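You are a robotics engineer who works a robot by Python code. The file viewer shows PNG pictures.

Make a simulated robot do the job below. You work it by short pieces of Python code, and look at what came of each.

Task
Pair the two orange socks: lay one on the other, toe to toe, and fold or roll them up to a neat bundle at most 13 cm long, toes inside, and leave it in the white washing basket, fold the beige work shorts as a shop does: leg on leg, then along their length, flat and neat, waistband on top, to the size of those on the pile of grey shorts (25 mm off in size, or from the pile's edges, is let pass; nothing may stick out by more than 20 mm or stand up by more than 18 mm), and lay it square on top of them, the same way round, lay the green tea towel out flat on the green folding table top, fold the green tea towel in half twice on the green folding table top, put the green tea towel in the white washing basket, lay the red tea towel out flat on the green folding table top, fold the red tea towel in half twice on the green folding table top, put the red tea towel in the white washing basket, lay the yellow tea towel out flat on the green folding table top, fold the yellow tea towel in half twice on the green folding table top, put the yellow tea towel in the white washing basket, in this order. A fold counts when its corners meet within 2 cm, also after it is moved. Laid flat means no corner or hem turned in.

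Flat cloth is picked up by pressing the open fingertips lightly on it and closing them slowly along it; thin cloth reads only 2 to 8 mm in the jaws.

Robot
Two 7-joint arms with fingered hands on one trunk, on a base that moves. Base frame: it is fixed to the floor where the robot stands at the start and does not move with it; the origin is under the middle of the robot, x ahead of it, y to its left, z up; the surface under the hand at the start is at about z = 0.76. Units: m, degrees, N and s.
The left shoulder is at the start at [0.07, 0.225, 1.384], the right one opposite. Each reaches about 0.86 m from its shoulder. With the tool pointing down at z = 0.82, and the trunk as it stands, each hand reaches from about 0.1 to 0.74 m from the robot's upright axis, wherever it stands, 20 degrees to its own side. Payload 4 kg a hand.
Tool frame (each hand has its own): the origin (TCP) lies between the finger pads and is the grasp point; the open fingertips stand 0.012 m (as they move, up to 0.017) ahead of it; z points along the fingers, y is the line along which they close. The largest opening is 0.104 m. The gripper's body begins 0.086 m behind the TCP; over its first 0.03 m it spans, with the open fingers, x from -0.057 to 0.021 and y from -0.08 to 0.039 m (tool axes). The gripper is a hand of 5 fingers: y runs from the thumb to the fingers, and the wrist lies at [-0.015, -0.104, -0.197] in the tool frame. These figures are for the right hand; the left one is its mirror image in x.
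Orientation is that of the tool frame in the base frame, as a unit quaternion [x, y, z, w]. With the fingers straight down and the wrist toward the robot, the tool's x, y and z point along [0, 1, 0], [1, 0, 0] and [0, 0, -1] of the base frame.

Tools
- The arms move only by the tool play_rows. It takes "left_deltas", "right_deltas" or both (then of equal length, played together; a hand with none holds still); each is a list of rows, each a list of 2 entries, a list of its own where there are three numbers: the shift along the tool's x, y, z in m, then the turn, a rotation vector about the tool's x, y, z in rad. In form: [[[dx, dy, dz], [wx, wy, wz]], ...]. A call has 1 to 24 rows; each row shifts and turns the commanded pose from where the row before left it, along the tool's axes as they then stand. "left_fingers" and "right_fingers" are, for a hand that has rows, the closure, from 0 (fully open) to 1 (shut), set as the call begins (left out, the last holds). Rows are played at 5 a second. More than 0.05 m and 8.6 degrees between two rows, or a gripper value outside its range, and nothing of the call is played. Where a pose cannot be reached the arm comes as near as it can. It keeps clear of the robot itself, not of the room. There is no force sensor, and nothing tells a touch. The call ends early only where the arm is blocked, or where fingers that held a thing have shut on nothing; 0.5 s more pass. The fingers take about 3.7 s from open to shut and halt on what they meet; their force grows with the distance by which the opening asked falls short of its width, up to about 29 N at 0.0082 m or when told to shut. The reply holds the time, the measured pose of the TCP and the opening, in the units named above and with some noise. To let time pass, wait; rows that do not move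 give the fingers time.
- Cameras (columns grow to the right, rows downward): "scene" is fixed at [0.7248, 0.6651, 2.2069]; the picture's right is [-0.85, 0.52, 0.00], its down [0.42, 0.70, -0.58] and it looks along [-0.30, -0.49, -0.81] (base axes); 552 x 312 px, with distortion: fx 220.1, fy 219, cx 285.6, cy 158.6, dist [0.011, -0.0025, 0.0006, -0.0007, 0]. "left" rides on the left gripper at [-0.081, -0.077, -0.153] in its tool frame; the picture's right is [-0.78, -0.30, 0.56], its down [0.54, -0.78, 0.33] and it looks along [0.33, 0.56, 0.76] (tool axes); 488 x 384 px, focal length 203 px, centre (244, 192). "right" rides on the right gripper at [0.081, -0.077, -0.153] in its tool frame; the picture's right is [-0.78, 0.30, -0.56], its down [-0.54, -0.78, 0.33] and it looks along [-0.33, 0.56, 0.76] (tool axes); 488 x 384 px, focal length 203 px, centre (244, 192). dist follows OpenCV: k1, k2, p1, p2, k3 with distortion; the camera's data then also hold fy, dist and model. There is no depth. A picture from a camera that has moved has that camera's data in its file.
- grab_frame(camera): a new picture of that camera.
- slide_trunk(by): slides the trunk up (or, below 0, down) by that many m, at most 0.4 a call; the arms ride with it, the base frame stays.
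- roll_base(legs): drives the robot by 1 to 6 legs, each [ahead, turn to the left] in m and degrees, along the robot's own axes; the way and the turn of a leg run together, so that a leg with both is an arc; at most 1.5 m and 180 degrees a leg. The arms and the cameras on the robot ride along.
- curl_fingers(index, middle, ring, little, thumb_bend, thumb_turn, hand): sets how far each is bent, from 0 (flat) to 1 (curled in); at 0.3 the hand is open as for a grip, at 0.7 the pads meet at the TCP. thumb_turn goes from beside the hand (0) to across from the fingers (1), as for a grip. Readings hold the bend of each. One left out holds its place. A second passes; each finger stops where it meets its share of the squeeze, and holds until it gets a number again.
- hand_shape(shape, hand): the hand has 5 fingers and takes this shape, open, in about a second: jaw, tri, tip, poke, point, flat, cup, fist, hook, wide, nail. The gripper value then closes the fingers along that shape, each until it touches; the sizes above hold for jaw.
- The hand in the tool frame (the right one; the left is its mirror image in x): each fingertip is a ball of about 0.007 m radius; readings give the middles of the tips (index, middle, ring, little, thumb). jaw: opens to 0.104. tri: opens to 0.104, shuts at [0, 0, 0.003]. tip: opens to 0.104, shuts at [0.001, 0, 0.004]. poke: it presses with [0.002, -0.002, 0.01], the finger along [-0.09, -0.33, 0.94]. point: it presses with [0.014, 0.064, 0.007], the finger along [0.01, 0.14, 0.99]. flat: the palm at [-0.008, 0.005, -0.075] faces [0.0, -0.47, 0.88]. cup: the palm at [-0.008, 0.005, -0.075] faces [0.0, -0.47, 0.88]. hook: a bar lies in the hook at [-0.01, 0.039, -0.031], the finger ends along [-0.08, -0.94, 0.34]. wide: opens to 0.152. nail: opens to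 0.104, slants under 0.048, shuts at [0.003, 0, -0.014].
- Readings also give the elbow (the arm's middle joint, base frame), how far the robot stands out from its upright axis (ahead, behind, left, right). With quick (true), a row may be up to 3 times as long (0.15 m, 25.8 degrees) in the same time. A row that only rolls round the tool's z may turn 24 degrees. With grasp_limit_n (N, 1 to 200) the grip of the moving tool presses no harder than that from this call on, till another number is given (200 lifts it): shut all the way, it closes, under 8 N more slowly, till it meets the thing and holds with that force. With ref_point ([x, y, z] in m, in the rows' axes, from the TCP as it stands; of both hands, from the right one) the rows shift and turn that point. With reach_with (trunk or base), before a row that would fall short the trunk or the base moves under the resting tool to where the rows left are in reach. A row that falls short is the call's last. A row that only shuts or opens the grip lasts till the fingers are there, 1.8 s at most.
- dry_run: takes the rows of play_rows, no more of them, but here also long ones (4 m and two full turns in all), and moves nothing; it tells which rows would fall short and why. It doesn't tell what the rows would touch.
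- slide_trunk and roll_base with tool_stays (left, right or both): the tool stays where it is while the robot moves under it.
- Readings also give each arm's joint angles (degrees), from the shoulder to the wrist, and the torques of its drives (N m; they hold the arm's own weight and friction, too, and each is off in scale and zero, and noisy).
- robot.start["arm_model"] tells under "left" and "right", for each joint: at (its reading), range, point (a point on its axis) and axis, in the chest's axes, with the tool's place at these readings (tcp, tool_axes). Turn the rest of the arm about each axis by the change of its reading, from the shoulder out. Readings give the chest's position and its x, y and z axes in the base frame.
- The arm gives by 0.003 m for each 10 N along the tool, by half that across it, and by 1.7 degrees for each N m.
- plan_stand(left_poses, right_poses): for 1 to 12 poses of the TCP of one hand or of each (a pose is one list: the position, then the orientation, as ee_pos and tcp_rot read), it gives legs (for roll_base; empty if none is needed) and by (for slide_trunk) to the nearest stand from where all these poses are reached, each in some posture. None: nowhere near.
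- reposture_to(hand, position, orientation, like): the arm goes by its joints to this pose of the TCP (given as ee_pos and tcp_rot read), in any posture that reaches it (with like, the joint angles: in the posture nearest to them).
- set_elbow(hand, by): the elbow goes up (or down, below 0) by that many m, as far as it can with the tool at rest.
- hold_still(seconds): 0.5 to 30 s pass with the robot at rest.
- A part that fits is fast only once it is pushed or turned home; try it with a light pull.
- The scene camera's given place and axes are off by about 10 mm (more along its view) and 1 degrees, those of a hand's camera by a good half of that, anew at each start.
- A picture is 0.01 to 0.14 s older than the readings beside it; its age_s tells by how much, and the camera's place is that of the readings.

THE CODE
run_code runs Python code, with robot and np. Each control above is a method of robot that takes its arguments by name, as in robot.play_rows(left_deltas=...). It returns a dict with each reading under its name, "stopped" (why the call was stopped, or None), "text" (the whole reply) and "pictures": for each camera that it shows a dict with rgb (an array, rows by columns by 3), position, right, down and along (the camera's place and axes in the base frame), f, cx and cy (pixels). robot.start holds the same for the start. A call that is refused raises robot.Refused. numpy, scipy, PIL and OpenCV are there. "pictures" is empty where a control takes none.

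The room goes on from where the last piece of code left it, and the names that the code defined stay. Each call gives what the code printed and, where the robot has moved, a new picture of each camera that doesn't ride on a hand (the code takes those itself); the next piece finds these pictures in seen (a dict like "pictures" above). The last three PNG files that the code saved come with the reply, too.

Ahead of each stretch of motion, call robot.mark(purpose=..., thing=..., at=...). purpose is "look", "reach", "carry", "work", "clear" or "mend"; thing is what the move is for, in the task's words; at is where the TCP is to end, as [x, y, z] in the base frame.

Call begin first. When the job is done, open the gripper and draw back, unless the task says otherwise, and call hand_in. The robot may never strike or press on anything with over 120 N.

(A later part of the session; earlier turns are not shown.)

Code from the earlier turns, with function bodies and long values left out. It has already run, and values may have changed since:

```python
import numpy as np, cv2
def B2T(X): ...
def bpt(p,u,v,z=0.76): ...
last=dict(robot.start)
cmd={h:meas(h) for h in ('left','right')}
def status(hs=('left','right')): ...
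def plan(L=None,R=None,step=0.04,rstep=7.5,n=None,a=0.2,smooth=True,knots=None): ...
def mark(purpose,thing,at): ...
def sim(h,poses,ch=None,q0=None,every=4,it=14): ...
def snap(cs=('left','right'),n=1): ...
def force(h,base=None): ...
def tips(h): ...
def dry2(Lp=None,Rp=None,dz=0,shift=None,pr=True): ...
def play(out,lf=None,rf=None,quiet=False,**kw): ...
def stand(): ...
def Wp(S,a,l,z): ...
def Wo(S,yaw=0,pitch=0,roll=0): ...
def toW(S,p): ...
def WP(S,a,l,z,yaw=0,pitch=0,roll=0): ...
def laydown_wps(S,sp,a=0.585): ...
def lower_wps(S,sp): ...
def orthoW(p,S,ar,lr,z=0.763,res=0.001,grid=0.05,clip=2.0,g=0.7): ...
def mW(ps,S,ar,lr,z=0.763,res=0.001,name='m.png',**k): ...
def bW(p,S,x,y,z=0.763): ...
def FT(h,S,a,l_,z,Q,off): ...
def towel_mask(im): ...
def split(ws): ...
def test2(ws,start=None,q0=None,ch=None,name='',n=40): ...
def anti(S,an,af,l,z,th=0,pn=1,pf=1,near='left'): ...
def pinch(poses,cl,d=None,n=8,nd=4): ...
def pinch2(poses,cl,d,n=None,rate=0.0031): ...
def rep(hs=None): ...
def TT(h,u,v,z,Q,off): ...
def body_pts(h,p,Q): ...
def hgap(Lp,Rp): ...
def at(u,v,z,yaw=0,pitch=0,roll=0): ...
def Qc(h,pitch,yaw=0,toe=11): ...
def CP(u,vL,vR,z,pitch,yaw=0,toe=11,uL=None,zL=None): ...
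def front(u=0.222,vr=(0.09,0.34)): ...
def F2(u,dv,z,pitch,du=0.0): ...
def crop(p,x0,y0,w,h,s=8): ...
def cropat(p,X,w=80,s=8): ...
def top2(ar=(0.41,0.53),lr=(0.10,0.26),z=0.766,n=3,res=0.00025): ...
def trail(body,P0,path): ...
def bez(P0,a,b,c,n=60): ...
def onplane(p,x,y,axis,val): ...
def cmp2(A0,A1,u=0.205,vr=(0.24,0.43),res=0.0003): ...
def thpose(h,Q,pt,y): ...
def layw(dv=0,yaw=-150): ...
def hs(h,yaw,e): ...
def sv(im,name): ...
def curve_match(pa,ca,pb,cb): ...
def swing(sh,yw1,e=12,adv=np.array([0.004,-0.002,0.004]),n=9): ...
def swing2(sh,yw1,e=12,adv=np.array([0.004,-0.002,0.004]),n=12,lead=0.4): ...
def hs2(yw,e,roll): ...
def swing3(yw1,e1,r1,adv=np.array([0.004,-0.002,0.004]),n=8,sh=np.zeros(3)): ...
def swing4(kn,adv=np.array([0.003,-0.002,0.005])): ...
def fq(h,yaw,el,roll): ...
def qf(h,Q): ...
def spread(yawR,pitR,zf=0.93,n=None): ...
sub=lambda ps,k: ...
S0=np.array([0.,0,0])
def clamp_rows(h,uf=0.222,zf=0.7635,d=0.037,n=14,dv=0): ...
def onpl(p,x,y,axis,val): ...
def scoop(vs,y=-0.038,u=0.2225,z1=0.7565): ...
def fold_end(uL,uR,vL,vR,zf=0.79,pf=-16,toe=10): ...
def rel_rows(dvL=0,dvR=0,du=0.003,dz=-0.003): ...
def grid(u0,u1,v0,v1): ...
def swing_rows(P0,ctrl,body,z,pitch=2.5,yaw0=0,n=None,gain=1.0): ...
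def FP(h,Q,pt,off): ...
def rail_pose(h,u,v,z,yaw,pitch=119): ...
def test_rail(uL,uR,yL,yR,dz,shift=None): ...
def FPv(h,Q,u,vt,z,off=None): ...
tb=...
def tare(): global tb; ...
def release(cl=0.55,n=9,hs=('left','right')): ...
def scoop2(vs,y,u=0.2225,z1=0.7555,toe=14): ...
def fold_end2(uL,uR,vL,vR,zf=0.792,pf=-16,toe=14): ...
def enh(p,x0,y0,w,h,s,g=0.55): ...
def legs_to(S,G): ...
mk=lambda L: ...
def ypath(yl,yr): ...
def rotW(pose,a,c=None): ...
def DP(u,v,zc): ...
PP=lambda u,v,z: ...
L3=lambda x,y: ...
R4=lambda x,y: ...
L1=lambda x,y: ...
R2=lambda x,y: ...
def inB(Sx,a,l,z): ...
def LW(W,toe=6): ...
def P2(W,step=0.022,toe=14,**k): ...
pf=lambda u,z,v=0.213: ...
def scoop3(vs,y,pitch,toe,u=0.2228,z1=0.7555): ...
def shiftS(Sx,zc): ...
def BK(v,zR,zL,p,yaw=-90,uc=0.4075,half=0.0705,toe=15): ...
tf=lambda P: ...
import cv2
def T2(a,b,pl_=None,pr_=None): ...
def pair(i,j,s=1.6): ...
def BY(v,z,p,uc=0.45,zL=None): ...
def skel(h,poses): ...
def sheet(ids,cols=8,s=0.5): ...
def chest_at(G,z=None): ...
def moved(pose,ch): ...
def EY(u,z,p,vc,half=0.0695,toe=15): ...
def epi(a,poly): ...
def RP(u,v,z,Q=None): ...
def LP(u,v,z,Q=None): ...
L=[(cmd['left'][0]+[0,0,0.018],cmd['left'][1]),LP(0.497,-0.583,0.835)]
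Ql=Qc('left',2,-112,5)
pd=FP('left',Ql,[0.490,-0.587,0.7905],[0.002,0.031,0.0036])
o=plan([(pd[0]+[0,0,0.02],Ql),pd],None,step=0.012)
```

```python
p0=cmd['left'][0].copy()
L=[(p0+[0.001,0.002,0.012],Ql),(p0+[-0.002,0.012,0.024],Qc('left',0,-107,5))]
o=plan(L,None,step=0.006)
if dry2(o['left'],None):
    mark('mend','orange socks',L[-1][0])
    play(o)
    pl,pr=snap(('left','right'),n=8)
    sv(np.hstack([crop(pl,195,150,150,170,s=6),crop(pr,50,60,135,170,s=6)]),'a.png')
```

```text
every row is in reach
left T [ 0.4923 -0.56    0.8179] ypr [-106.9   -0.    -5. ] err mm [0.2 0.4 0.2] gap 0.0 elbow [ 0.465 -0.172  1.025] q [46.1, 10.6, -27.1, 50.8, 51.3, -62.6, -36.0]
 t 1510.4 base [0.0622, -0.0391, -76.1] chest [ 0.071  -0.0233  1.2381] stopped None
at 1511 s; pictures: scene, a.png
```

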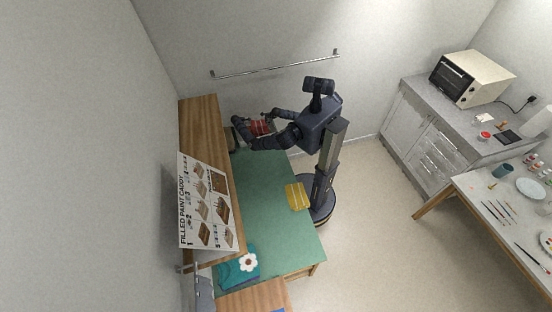

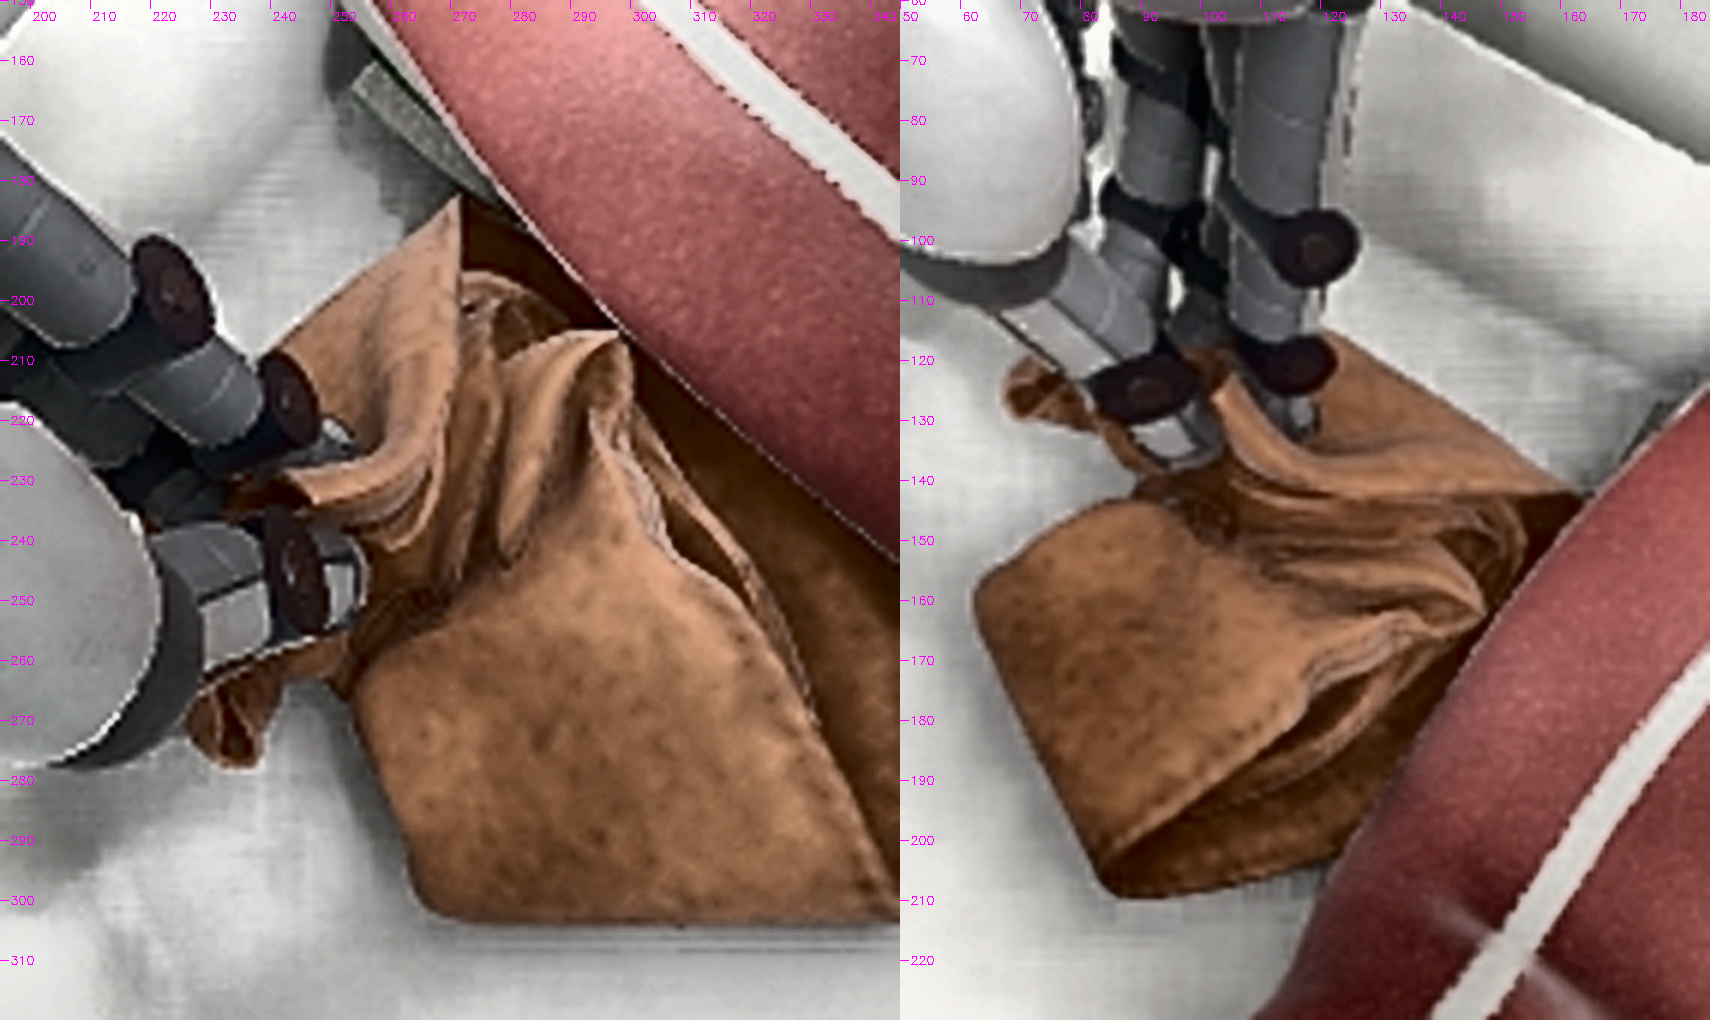

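```python
L=[(np.array([0.480,-0.542,0.821]),Qc('left',-2,-95,5))]
o=plan(L,None,step=0.005,rstep=3)
if dry2(o['left'],None):
    mark('mend','orange socks',L[-1][0])
    play(o)
    pl,pr=snap(('left','right'),n=8)
    sv(np.hstack([crop(pl,195,150,150,170,s=6),crop(pr,50,70,135,170,s=6)]),'a.png')
```

```text
every row is in reach
left T [ 0.48   -0.5423  0.8216] ypr [-94.9  -2.2  -5.1] err mm [ 0.  -0.3  0.6] gap 0.0 elbow [ 0.465 -0.144  1.003] q [40.2, 13.1, -29.3, 64.6, 41.1, -63.7, -14.0]
 t 1512.1 base [0.0622, -0.0391, -76.1] chest [ 0.0712 -0.0233  1.2387] stopped None
at 1512 s; pictures: scene, a.png
```

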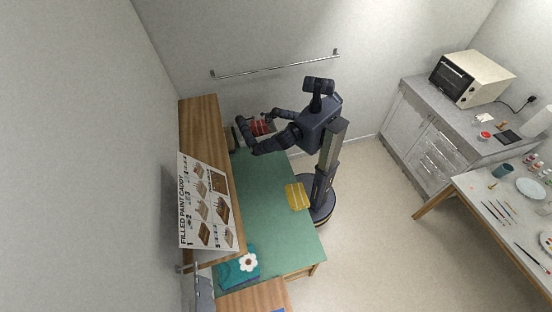

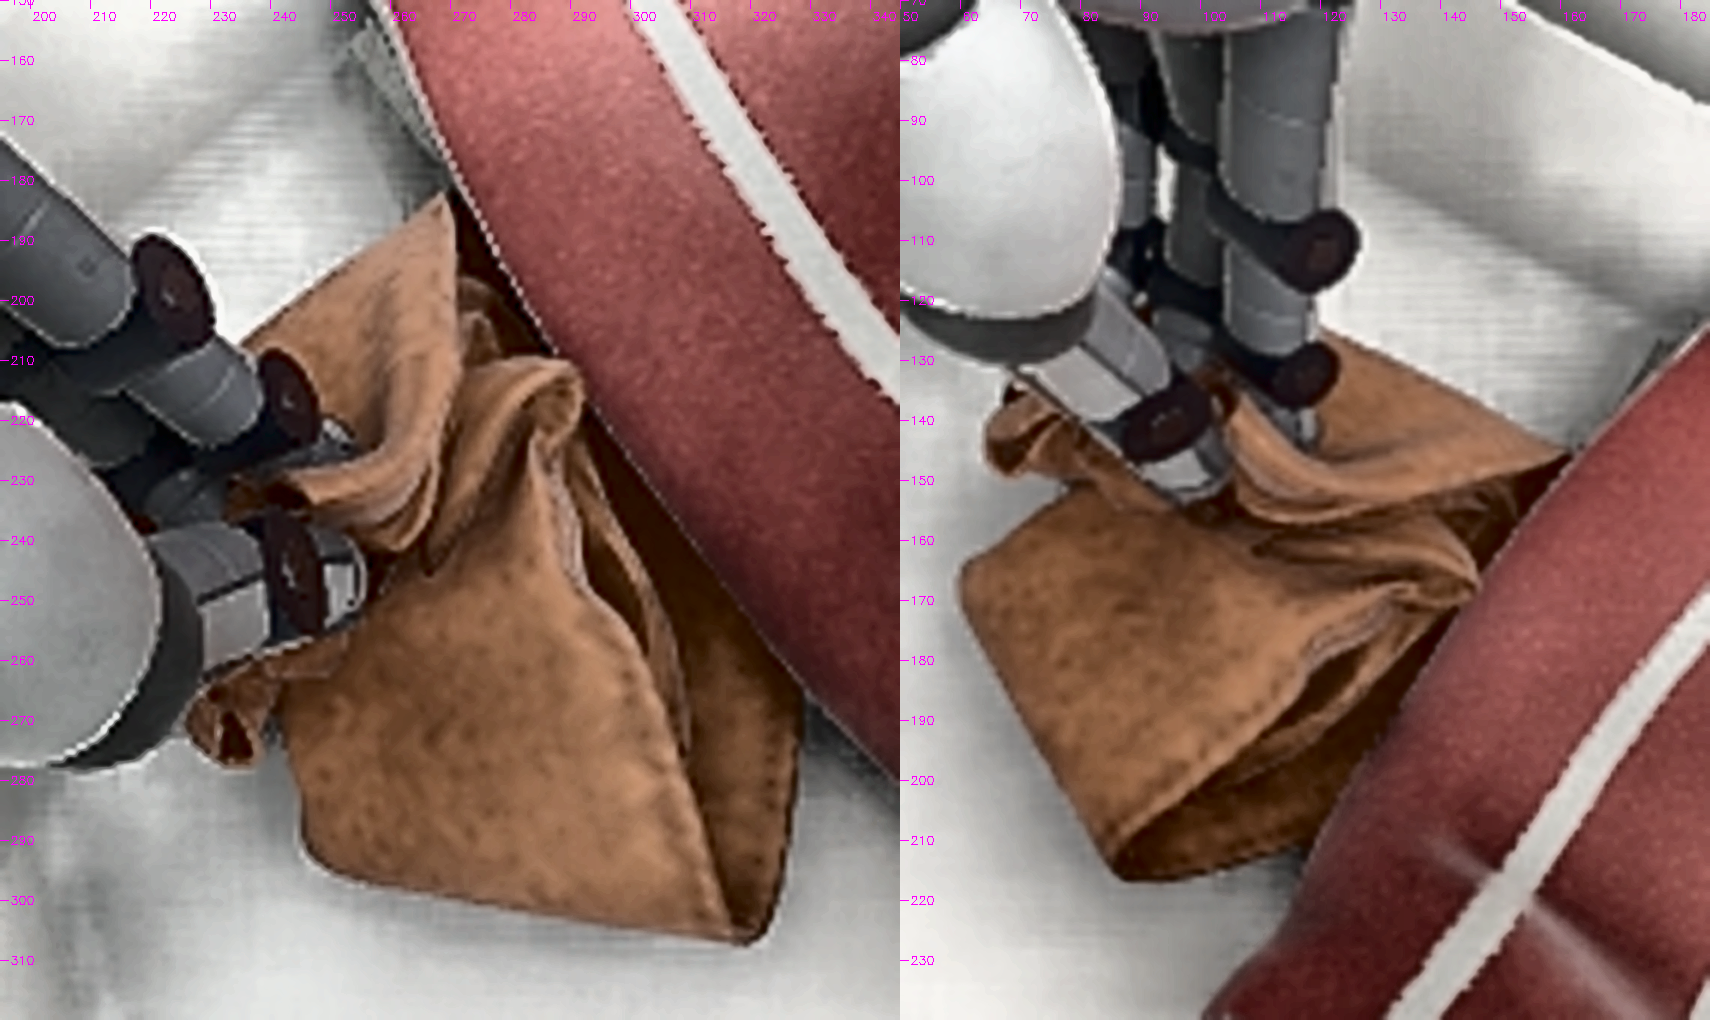

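```python
for name,a,b in [('near tip',(319,306),(87,215.5)),('near left',(246,292),(60.5,167)),('far right',(268.5,182.5),(161,145.5)),('toe',(291,214),(145.5,167.5)),('low cuff end',(233,274),(68,142))]: print(name,T2(a,b))
mW([pl,pr],S0,(0.41,0.57),(-0.63,-0.44),z=0.78,res=0.00025)
```

```text
near tip (array([ 0.467 , -0.4715,  0.748 ]), array([0.0001, 0.0001]))
near left (array([ 0.546 , -0.5195,  0.7214]), array([0.0002, 0.0002]))
far right (array([ 0.443 , -0.6004,  0.7696]), array([0.0019, 0.0019]))
toe (array([ 0.4405, -0.5541,  0.7708]), array([0.0001, 0.0001]))
low cuff end (array([ 0.5075, -0.5216,  0.8084]), array([0.0003, 0.0003]))
at 1512 s; pictures: m.png
```

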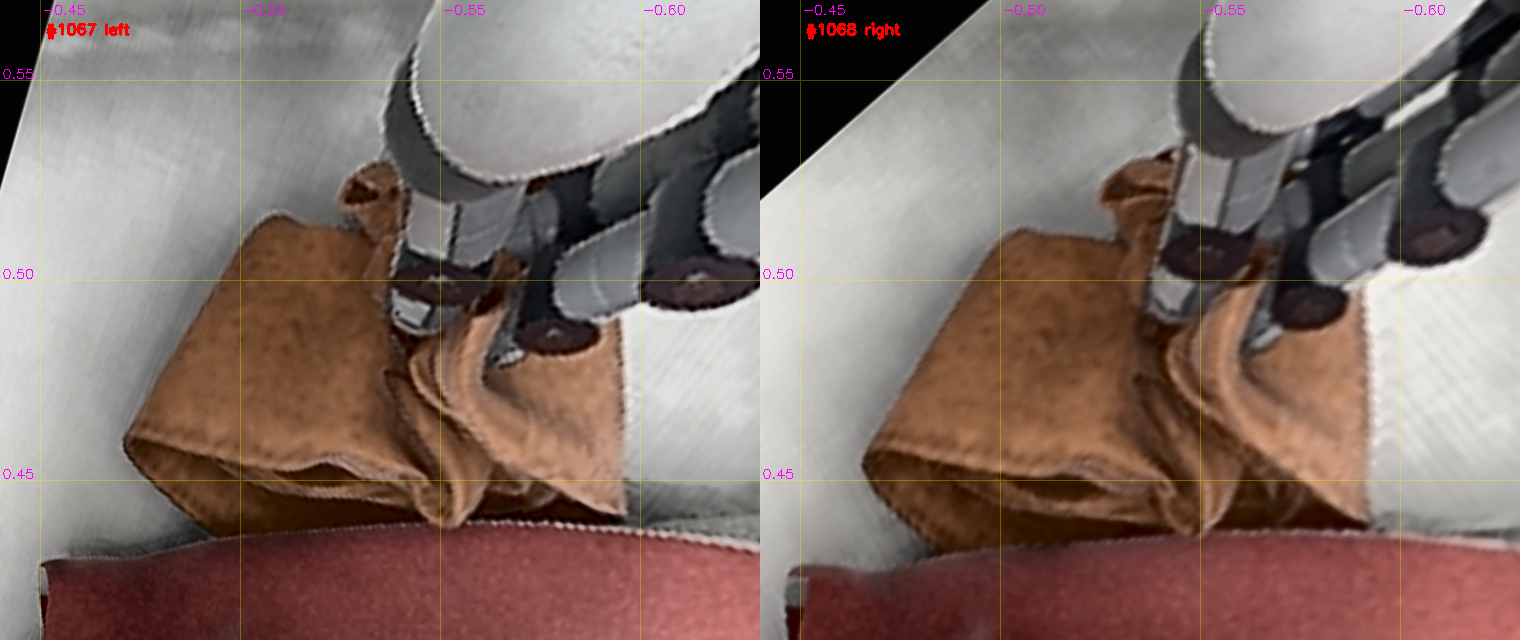

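```python
L=[(np.array([0.476,-0.524,0.820]),Qc('left',-4,-89,5)),(np.array([0.474,-0.505,0.815]),Qc('left',-6,-84,5))]
o=plan(L,None,step=0.006,rstep=3)
if dry2(o['left'],None):
    mark('mend','orange socks',L[-1][0])
    play(o)
    pl,pr=snap(('left','right'),n=8)
    sv(np.hstack([crop(pl,195,140,150,170,s=6),crop(pr,40,90,135,170,s=6)]),'a.png')
    mW([pl,pr],S0,(0.41,0.57),(-0.61,-0.41),z=0.78,res=0.00025)
```

```text
every row is in reach
left T [ 0.4742 -0.5048  0.8146] ypr [-84.   -5.8  -4.8] err mm [ 0.2  0.2 -0.4] gap 0.0 elbow [ 0.462 -0.11   0.981] q [33.6, 15.2, -28.9, 76.4, 31.3, -68.9, 2.7]
 t 1514.8 base [0.0622, -0.0391, -76.1] chest [ 0.0711 -0.0234  1.2386] stopped None
at 1516 s; pictures: scene, a.png, m.png
```

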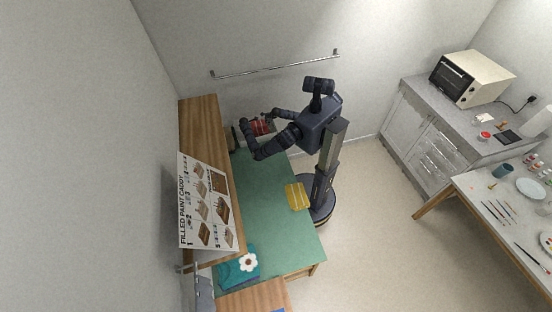

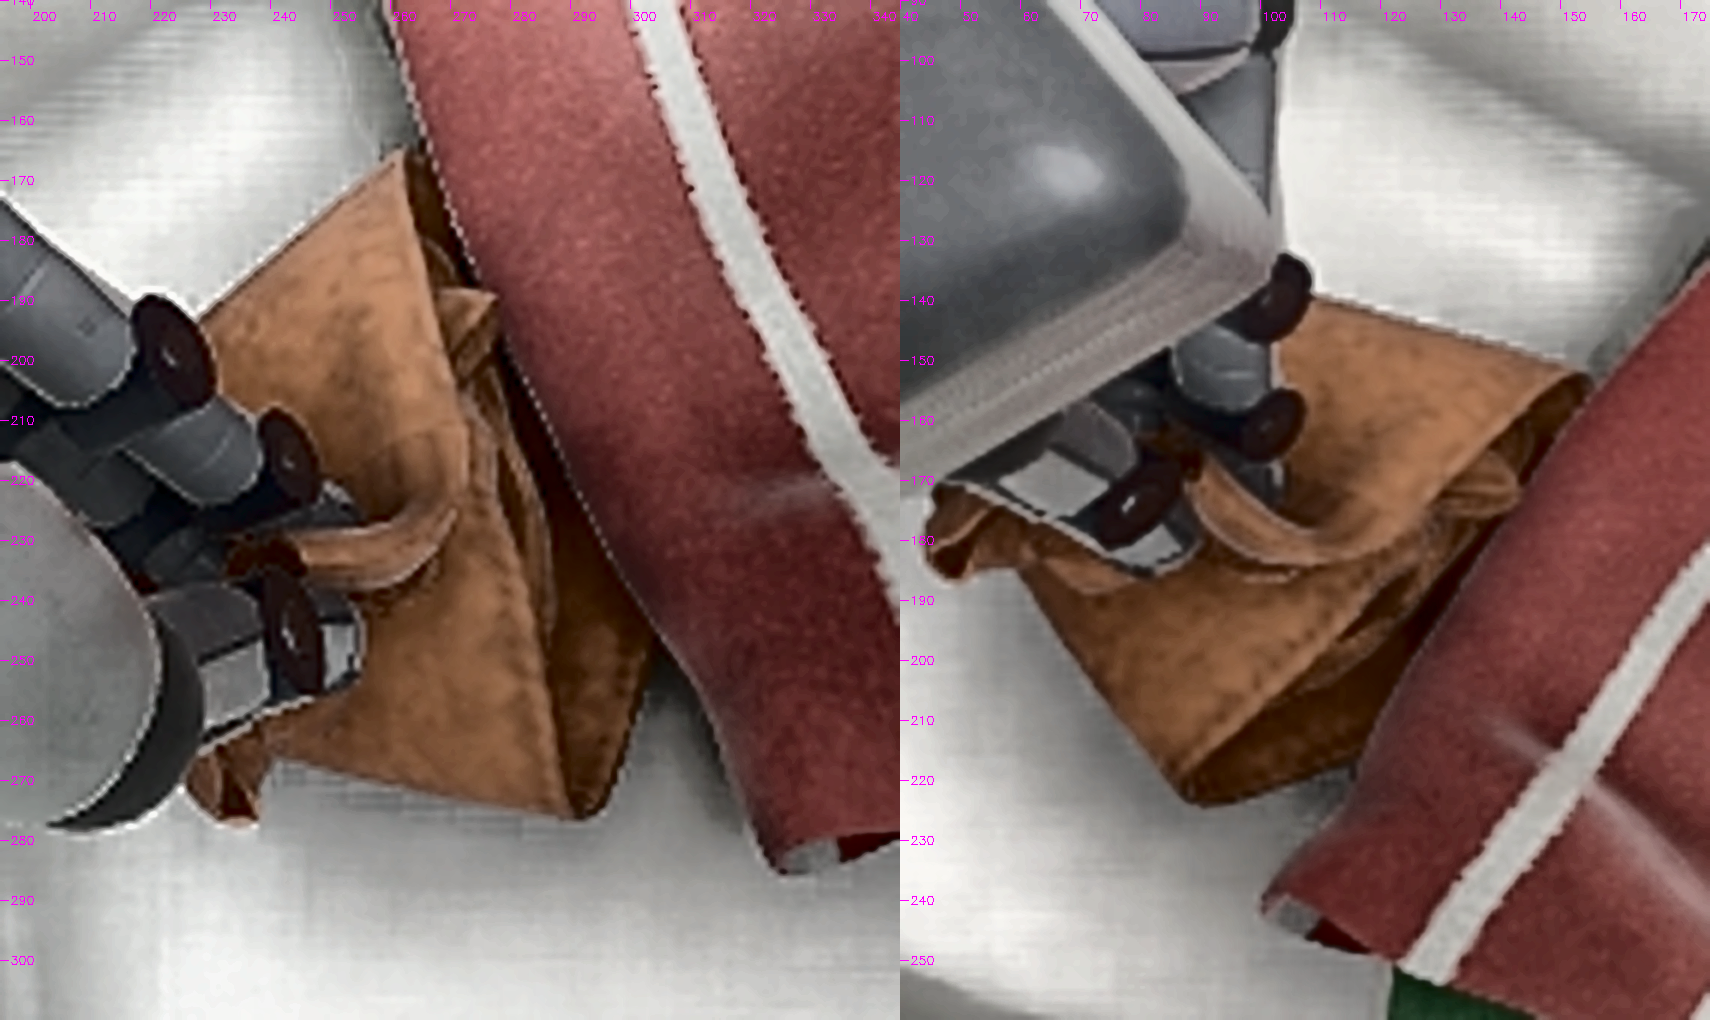

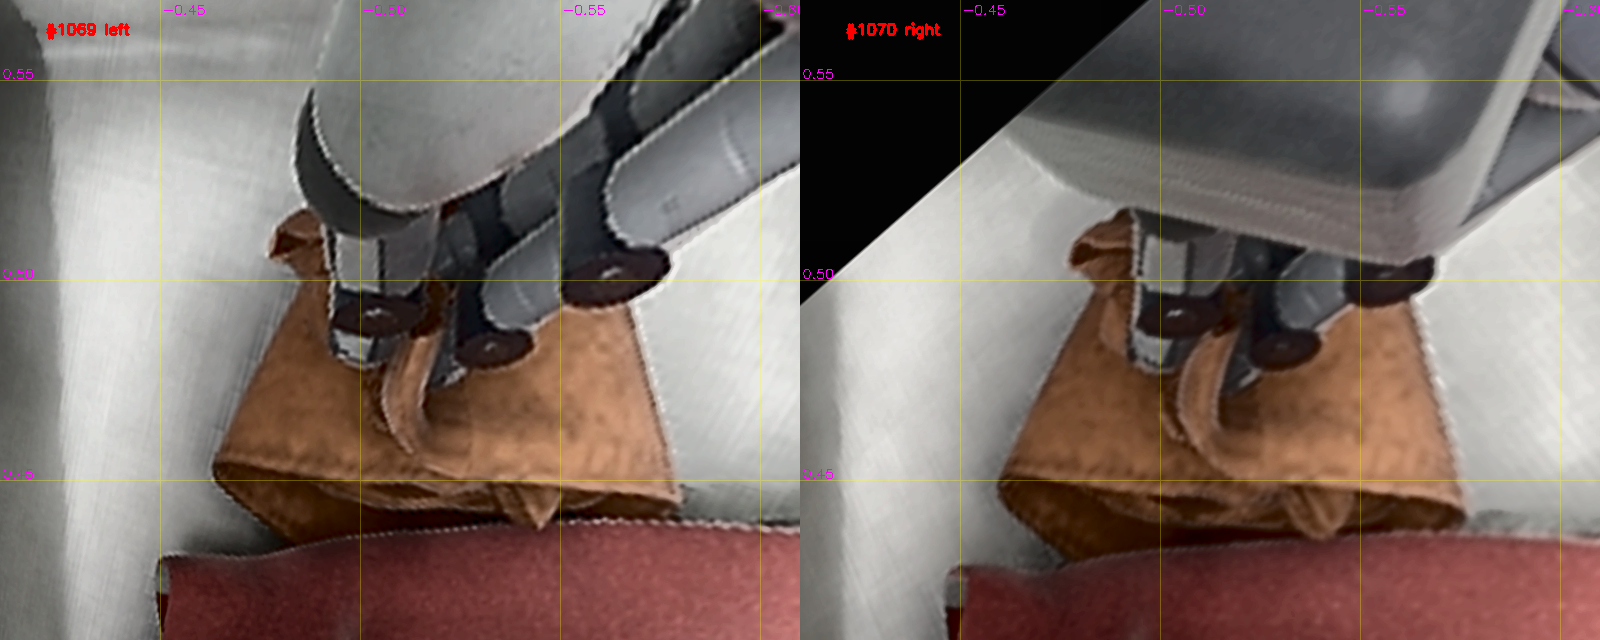

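```python
Qa=Qc('left',0,-85,4)
L=[(np.array([0.474,-0.502,0.803]),Qc('left',-3,-84,5)),(np.array([0.474,-0.503,0.7915]),Qa)]
o=plan(L,None,step=0.006,rstep=3)
if dry2(o['left'],None):
    mark('mend','orange socks',L[-1][0])
    tare(); play(o,quiet=True); print(force('left',tb['left']).round(1), tips('left').round(4))
    L=[(np.array([0.488,-0.520,0.7912]),Qc('left',0,-87,4))]
    o=plan(L,None,step=0.006,rstep=3)
    if dry2(o['left'],None):
        play(o); print(force('left',tb['left']).round(1))
    pl,pr=snap(('left','right'),n=8)
    sv(np.hstack([crop(pl,195,140,150,170,s=6),crop(pr,40,70,135,170,s=6)]),'a.png')
    mW([pl,pr],S0,(0.41,0.57),(-0.63,-0.43),z=0.78,res=0.00025)
```

```text
every row is in reach
[-0.6  0.6 -2.4] [[ 0.4685 -0.507   0.7887]
 [ 0.4865 -0.5034  0.7857]
 [ 0.5014 -0.5008  0.79  ]
 [ 0.5192 -0.5015  0.8012]
 [ 0.4744 -0.4928  0.788 ]]
   every row is in reach
left T [ 0.4884 -0.5201  0.7917] ypr [-86.9   0.   -3.9] err mm [ 0.4 -0.1  0.5] gap 0.0 elbow [ 0.461 -0.108  0.979] q [33.0, 15.4, -28.8, 70.8, 34.1, -58.2, -4.8]
 t 1518.7 base [0.0622, -0.0391, -76.1] chest [ 0.0709 -0.023   1.2386] stopped None
[ 1.  -3.7 -4.1]
at 1519 s; pictures: scene, a.png, m.png
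```

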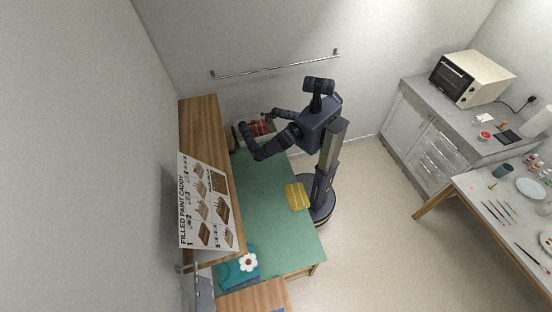

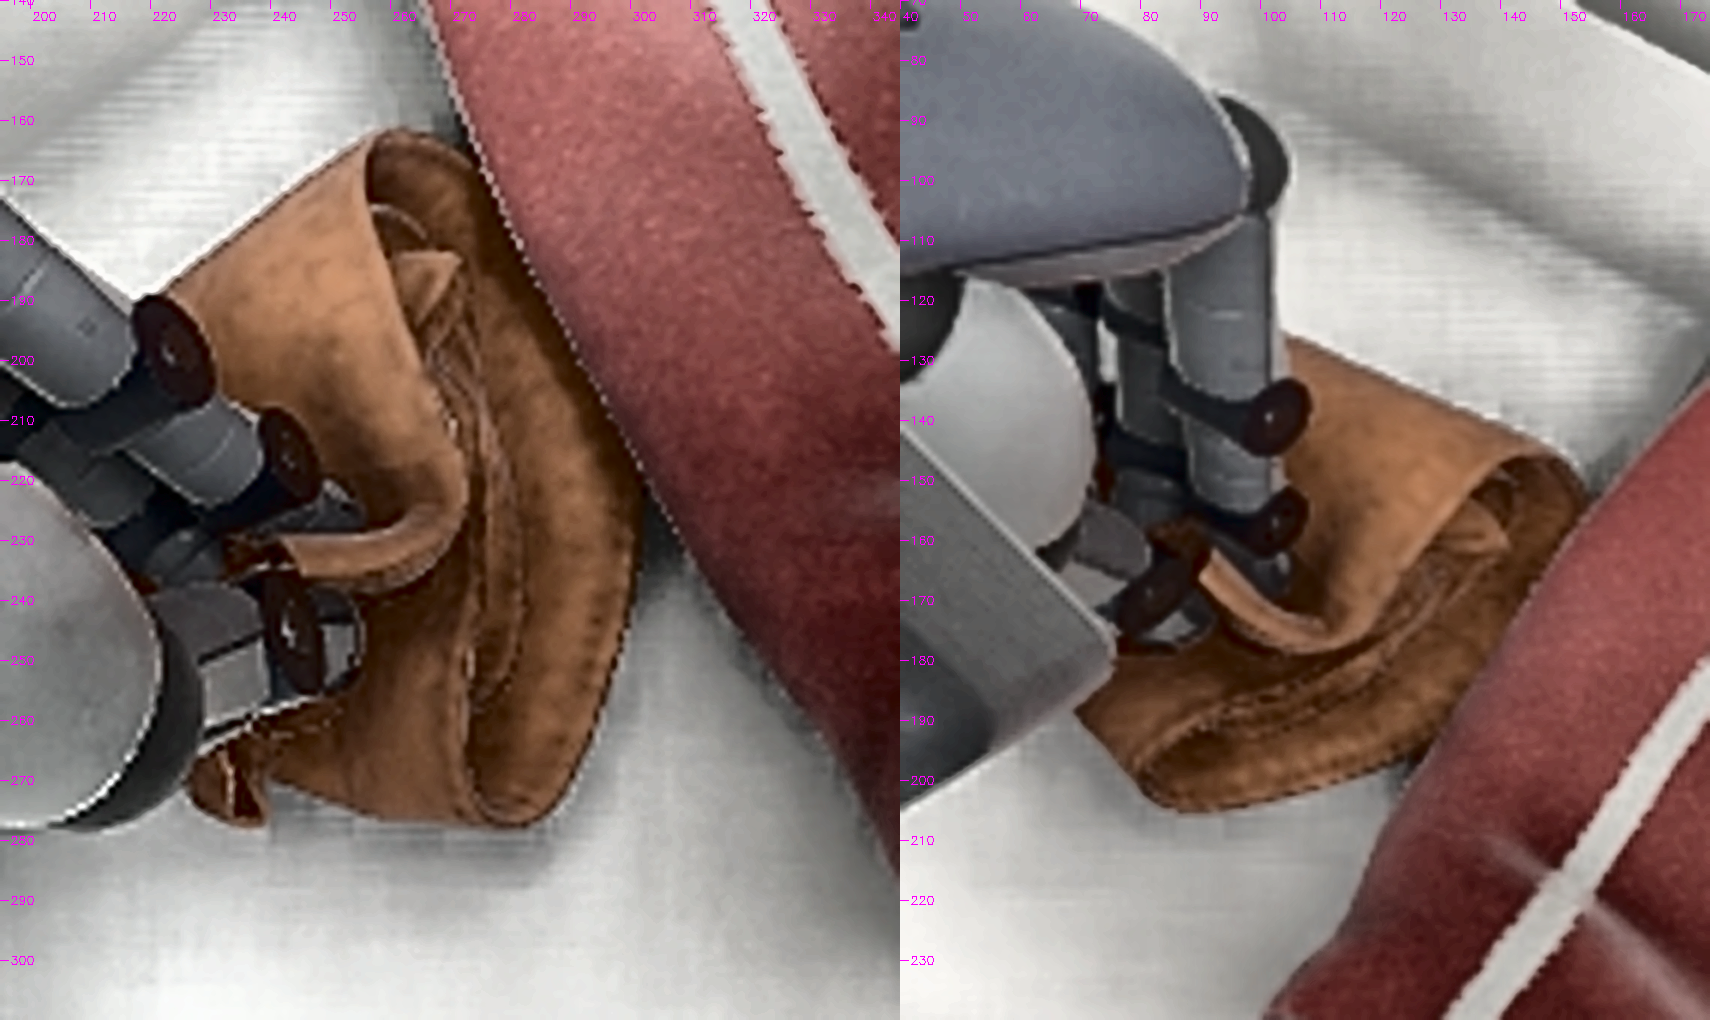

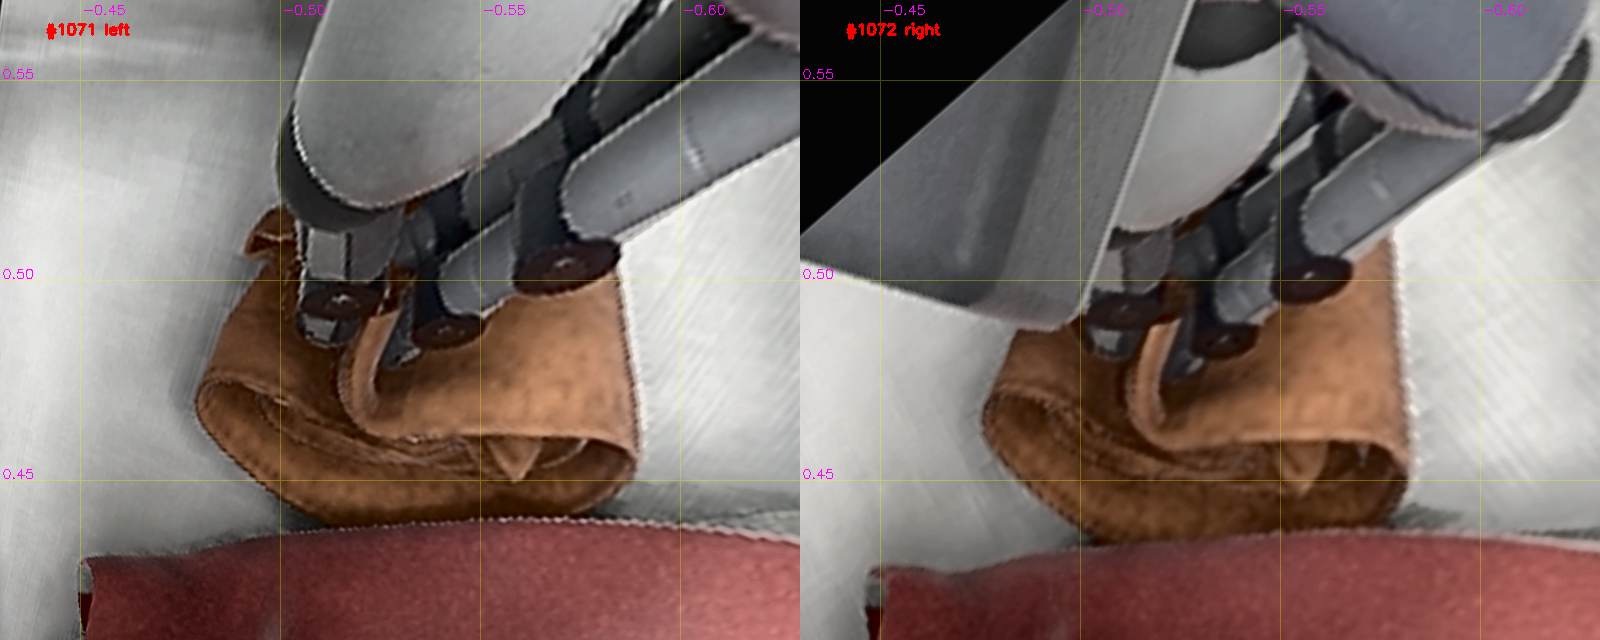

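```python
L=[(np.array([0.504,-0.556,0.7915]),Qc('left',0,-90,4))]
o=plan(L,None,step=0.008,rstep=3)
if dry2(o['left'],None):
    mark('mend','orange socks',L[-1][0])
    play(o,quiet=True); print(force('left',tb['left']).round(1))
    p0,Q0=cmd['left']
    kz=[0.003,0.007,0.010,0.013,0.018,0.026,0.037,0.050,0.062,0.070]; kv=[0.001,0.003,0.006,0.009,0.012,0.015,0.018,0.021,0.023,0.024]
    o={'left':[(p0+[-0.0008*i,kv[i],kz[i]],Qc('left',0,-90,4+0.7*i)) for i in range(10)]}
    if dry2(o['left'],None):
        mark('clear','orange socks',o['left'][-1][0])
        play(o,lf=0.6)
    pl,pr=snap(('left','right'),n=12)
    sv(pair(pr['id'],pl['id'],2),'a.png')
    mW([pl,pr],S0,(0.25,0.58),(-0.68,-0.40),z=0.78,res=0.0004)
```

```text
every row is in reach
[ 0.5 -2.6 -1.2]
   every row is in reach
left T [ 0.4971 -0.5321  0.8616] ypr [-90.    0.2 -10.3] err mm [ 0.3 -0.1  0.1] gap 0.042 elbow [ 0.481 -0.127  1.004] q [39.4, 16.8, -25.5, 71.1, 44.9, -67.1, -8.7]
 t 1522.8 base [0.0622, -0.0391, -76.1] chest [ 0.0711 -0.0232  1.2386] stopped None
at 1523 s; pictures: scene, a.png, m.png
```

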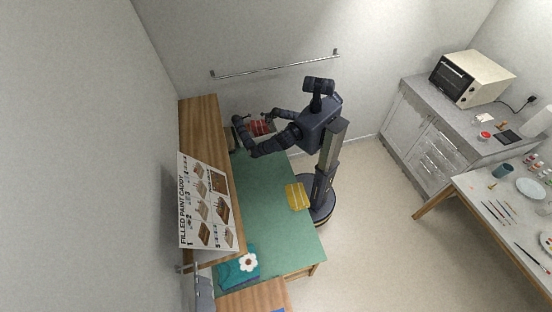

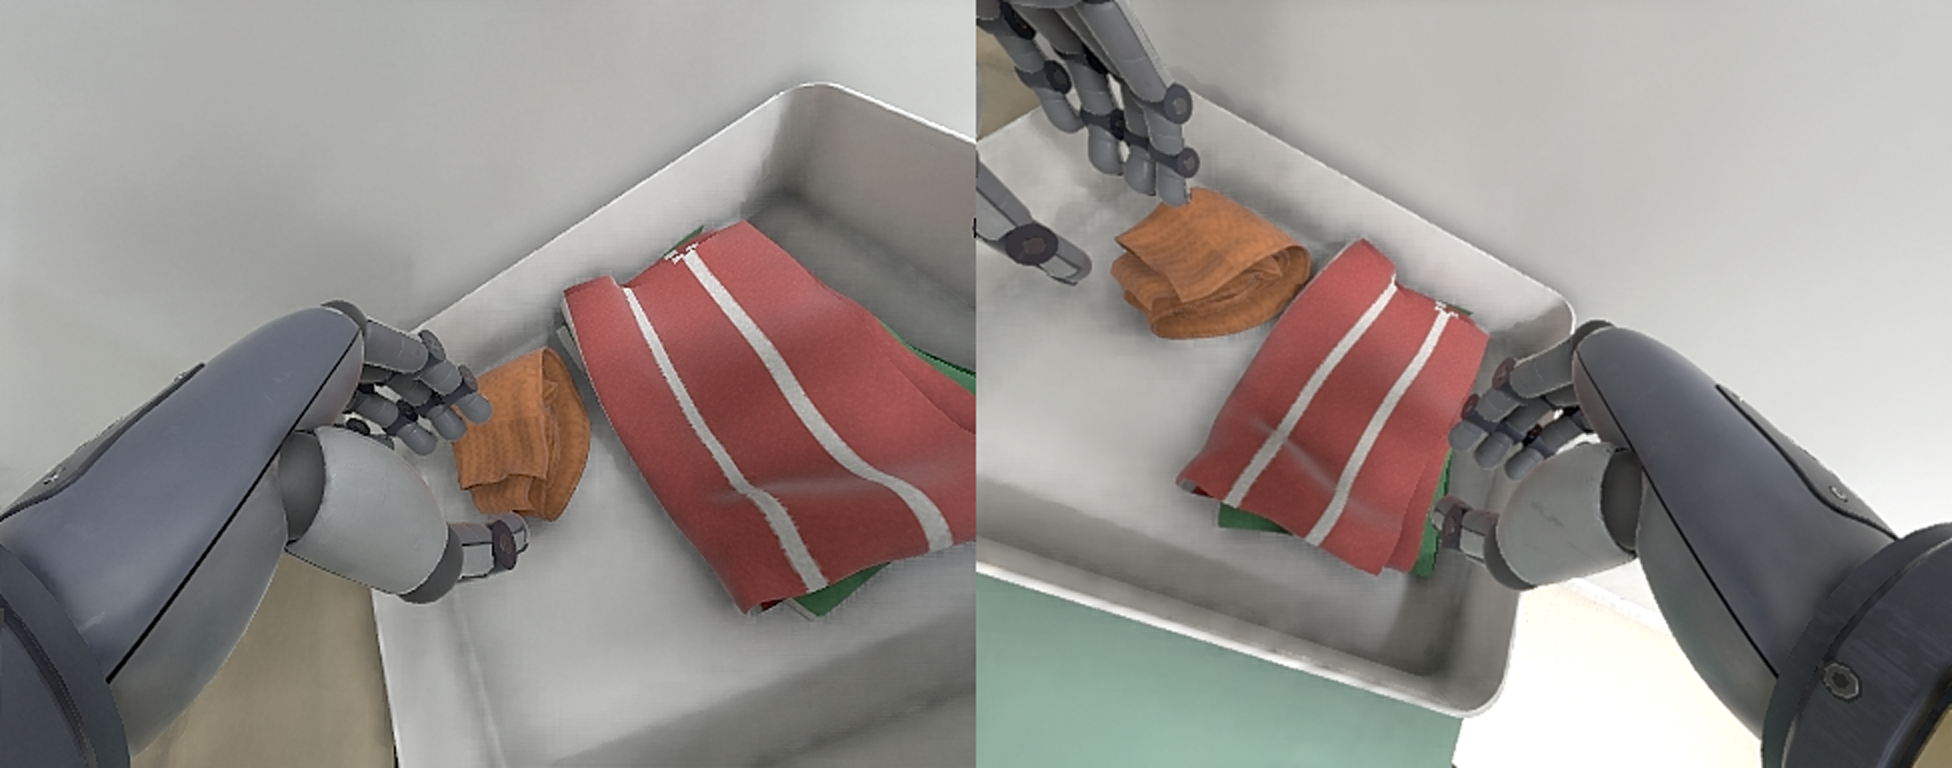

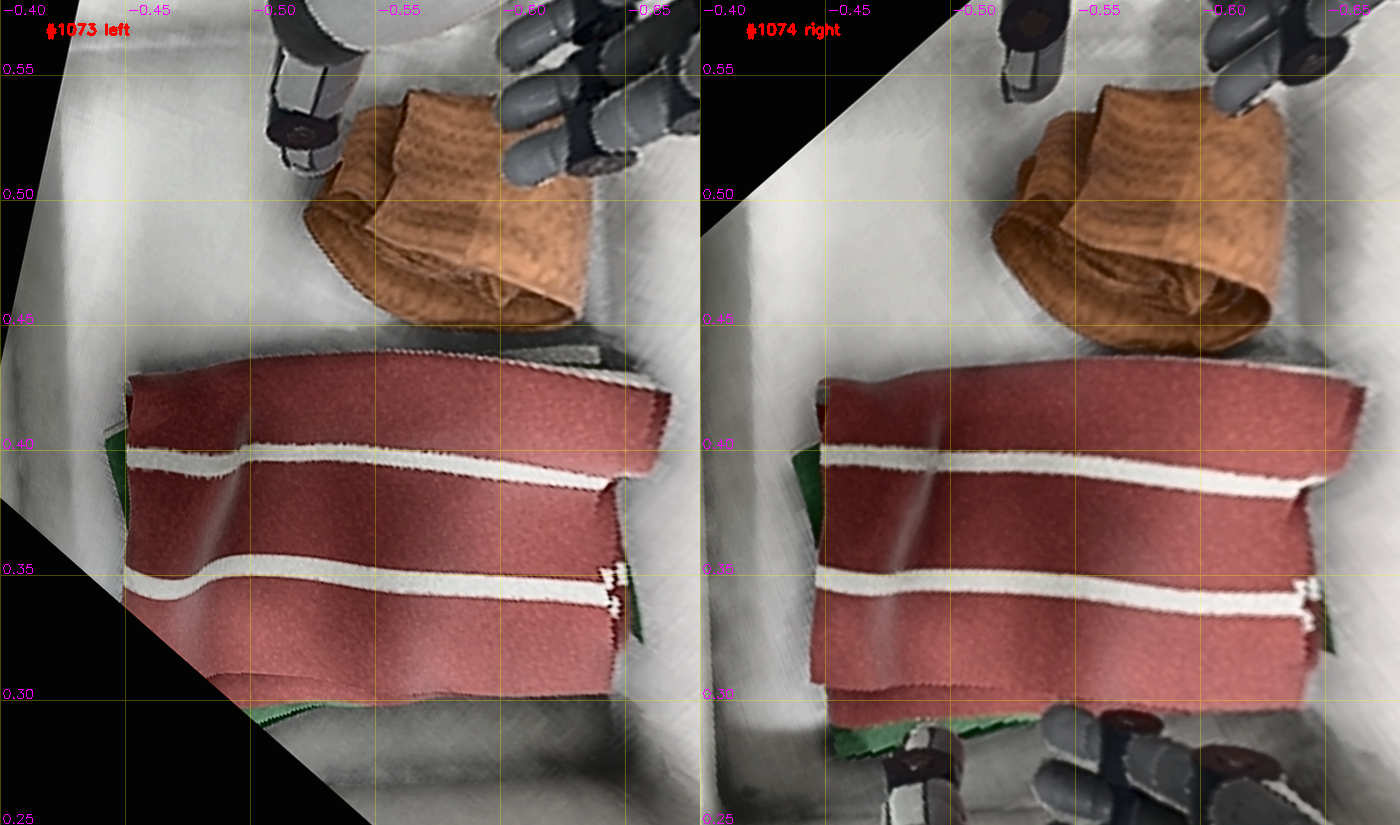

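```python
pr,=snap(('right',),n=20)
sv(crop(pr,165,235,80,65,s=14),'a.png')
print(B2T(pr['position']))
```

```text
[ 0.3546 -0.4255  1.0405]
at 1523 s; pictures: a.png
```

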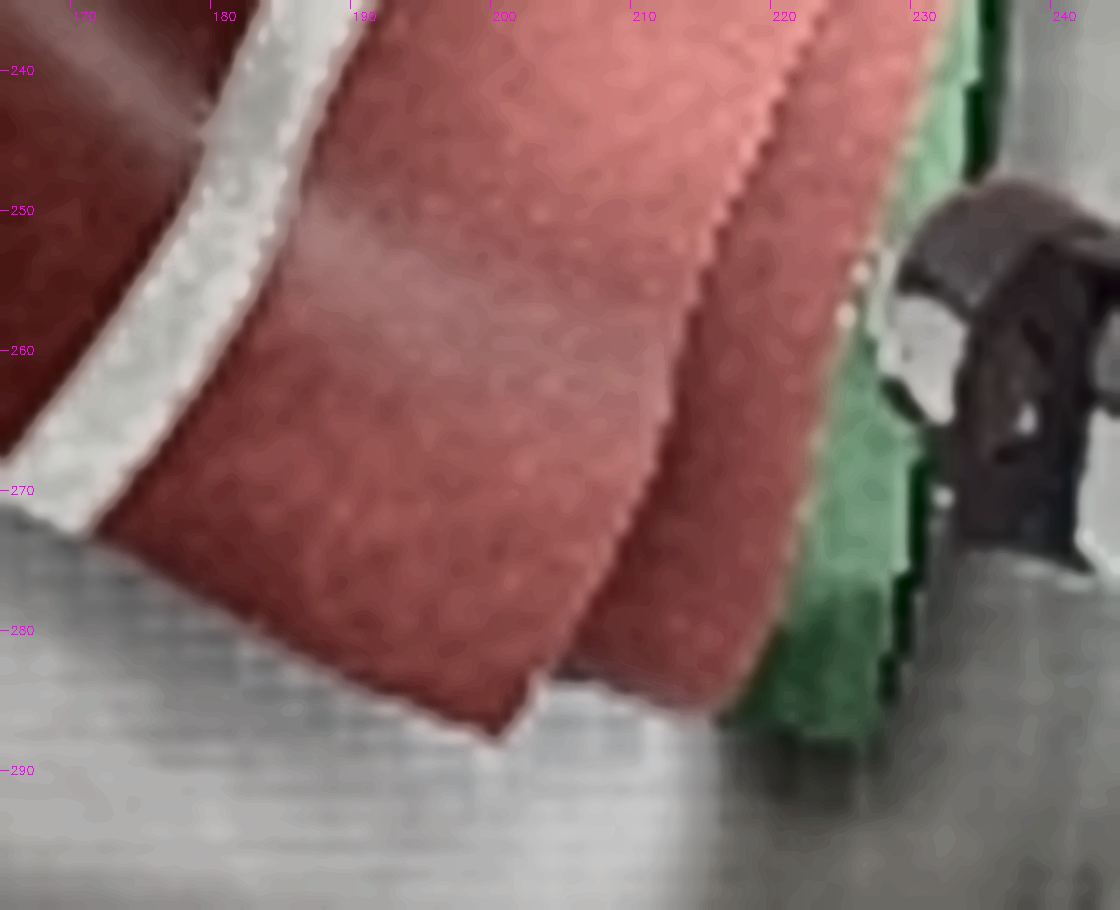

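```python
L=[(np.array([0.492,-0.50,0.895]),Qc('left',2,-88,12)),(np.array([0.47,-0.445,0.905]),Qc('left',3,-82,14))]
o=plan(L,None,step=0.025)
if dry2(o['left'],None):
    mark('clear','orange socks',L[-1][0])
    play(o)
    pl,=snap(('left',),n=16)
    sv(cv2.resize(enh(pl,0,0,488,384,1,0.7),None,fx=2,fy=2,interpolation=cv2.INTER_CUBIC),'l.png')
    print([bpt(pr,200.5,288,z).round(4) for z in (0.775,0.785)],[bpt(pr,216,286,z).round(4) for z in (0.77,0.778)])
```

```text
every row is in reach
left T [ 0.4706 -0.4449  0.9049] ypr [-82.2   3.  -14. ] err mm [ 0.6  0.1 -0.1] gap 0.042 elbow [ 0.487 -0.037  0.971] q [23.8, 25.2, -18.9, 102.2, 42.1, -73.9, 9.4]
 t 1524.5 base [0.0622, -0.0391, -76.1] chest [ 0.0712 -0.0233  1.2387] stopped None
[array([ 0.3066, -0.4443,  0.775 ]), array([ 0.3084, -0.4436,  0.785 ])] [array([ 0.2886, -0.4534,  0.77  ]), array([ 0.2906, -0.4525,  0.778 ])]
at 1524 s; pictures: scene, l.png
```

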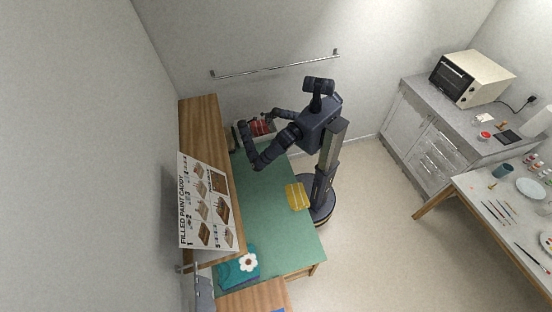

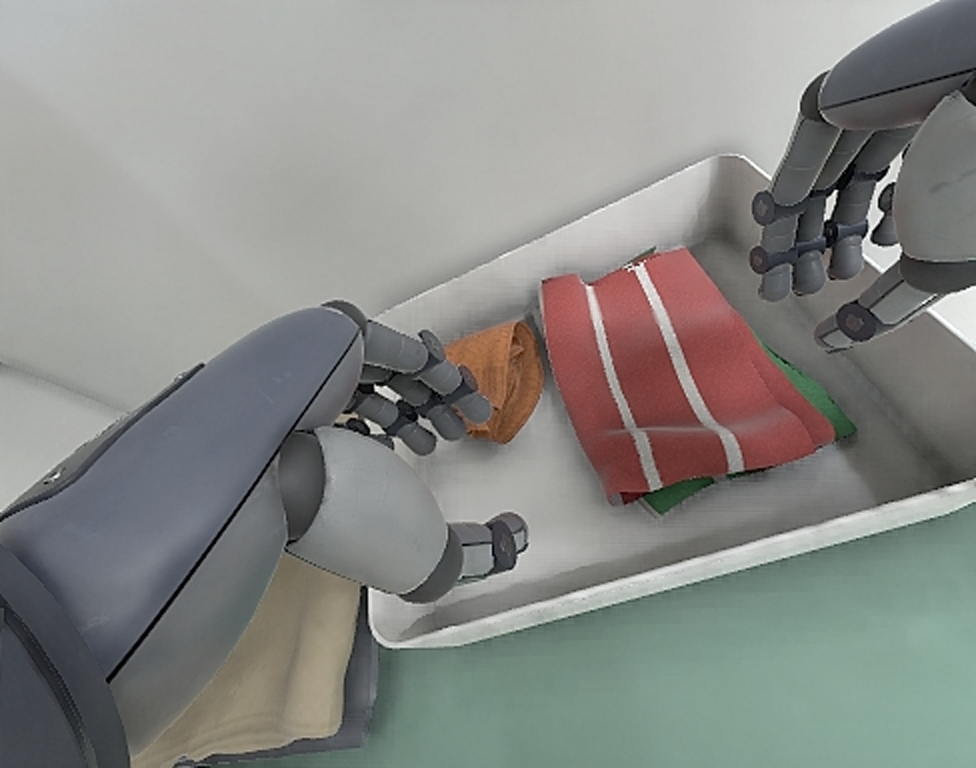

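```python
sv(crop(pl,350,175,90,75,s=13),'a.png')
```

```text
at 1524 s; pictures: a.png
```

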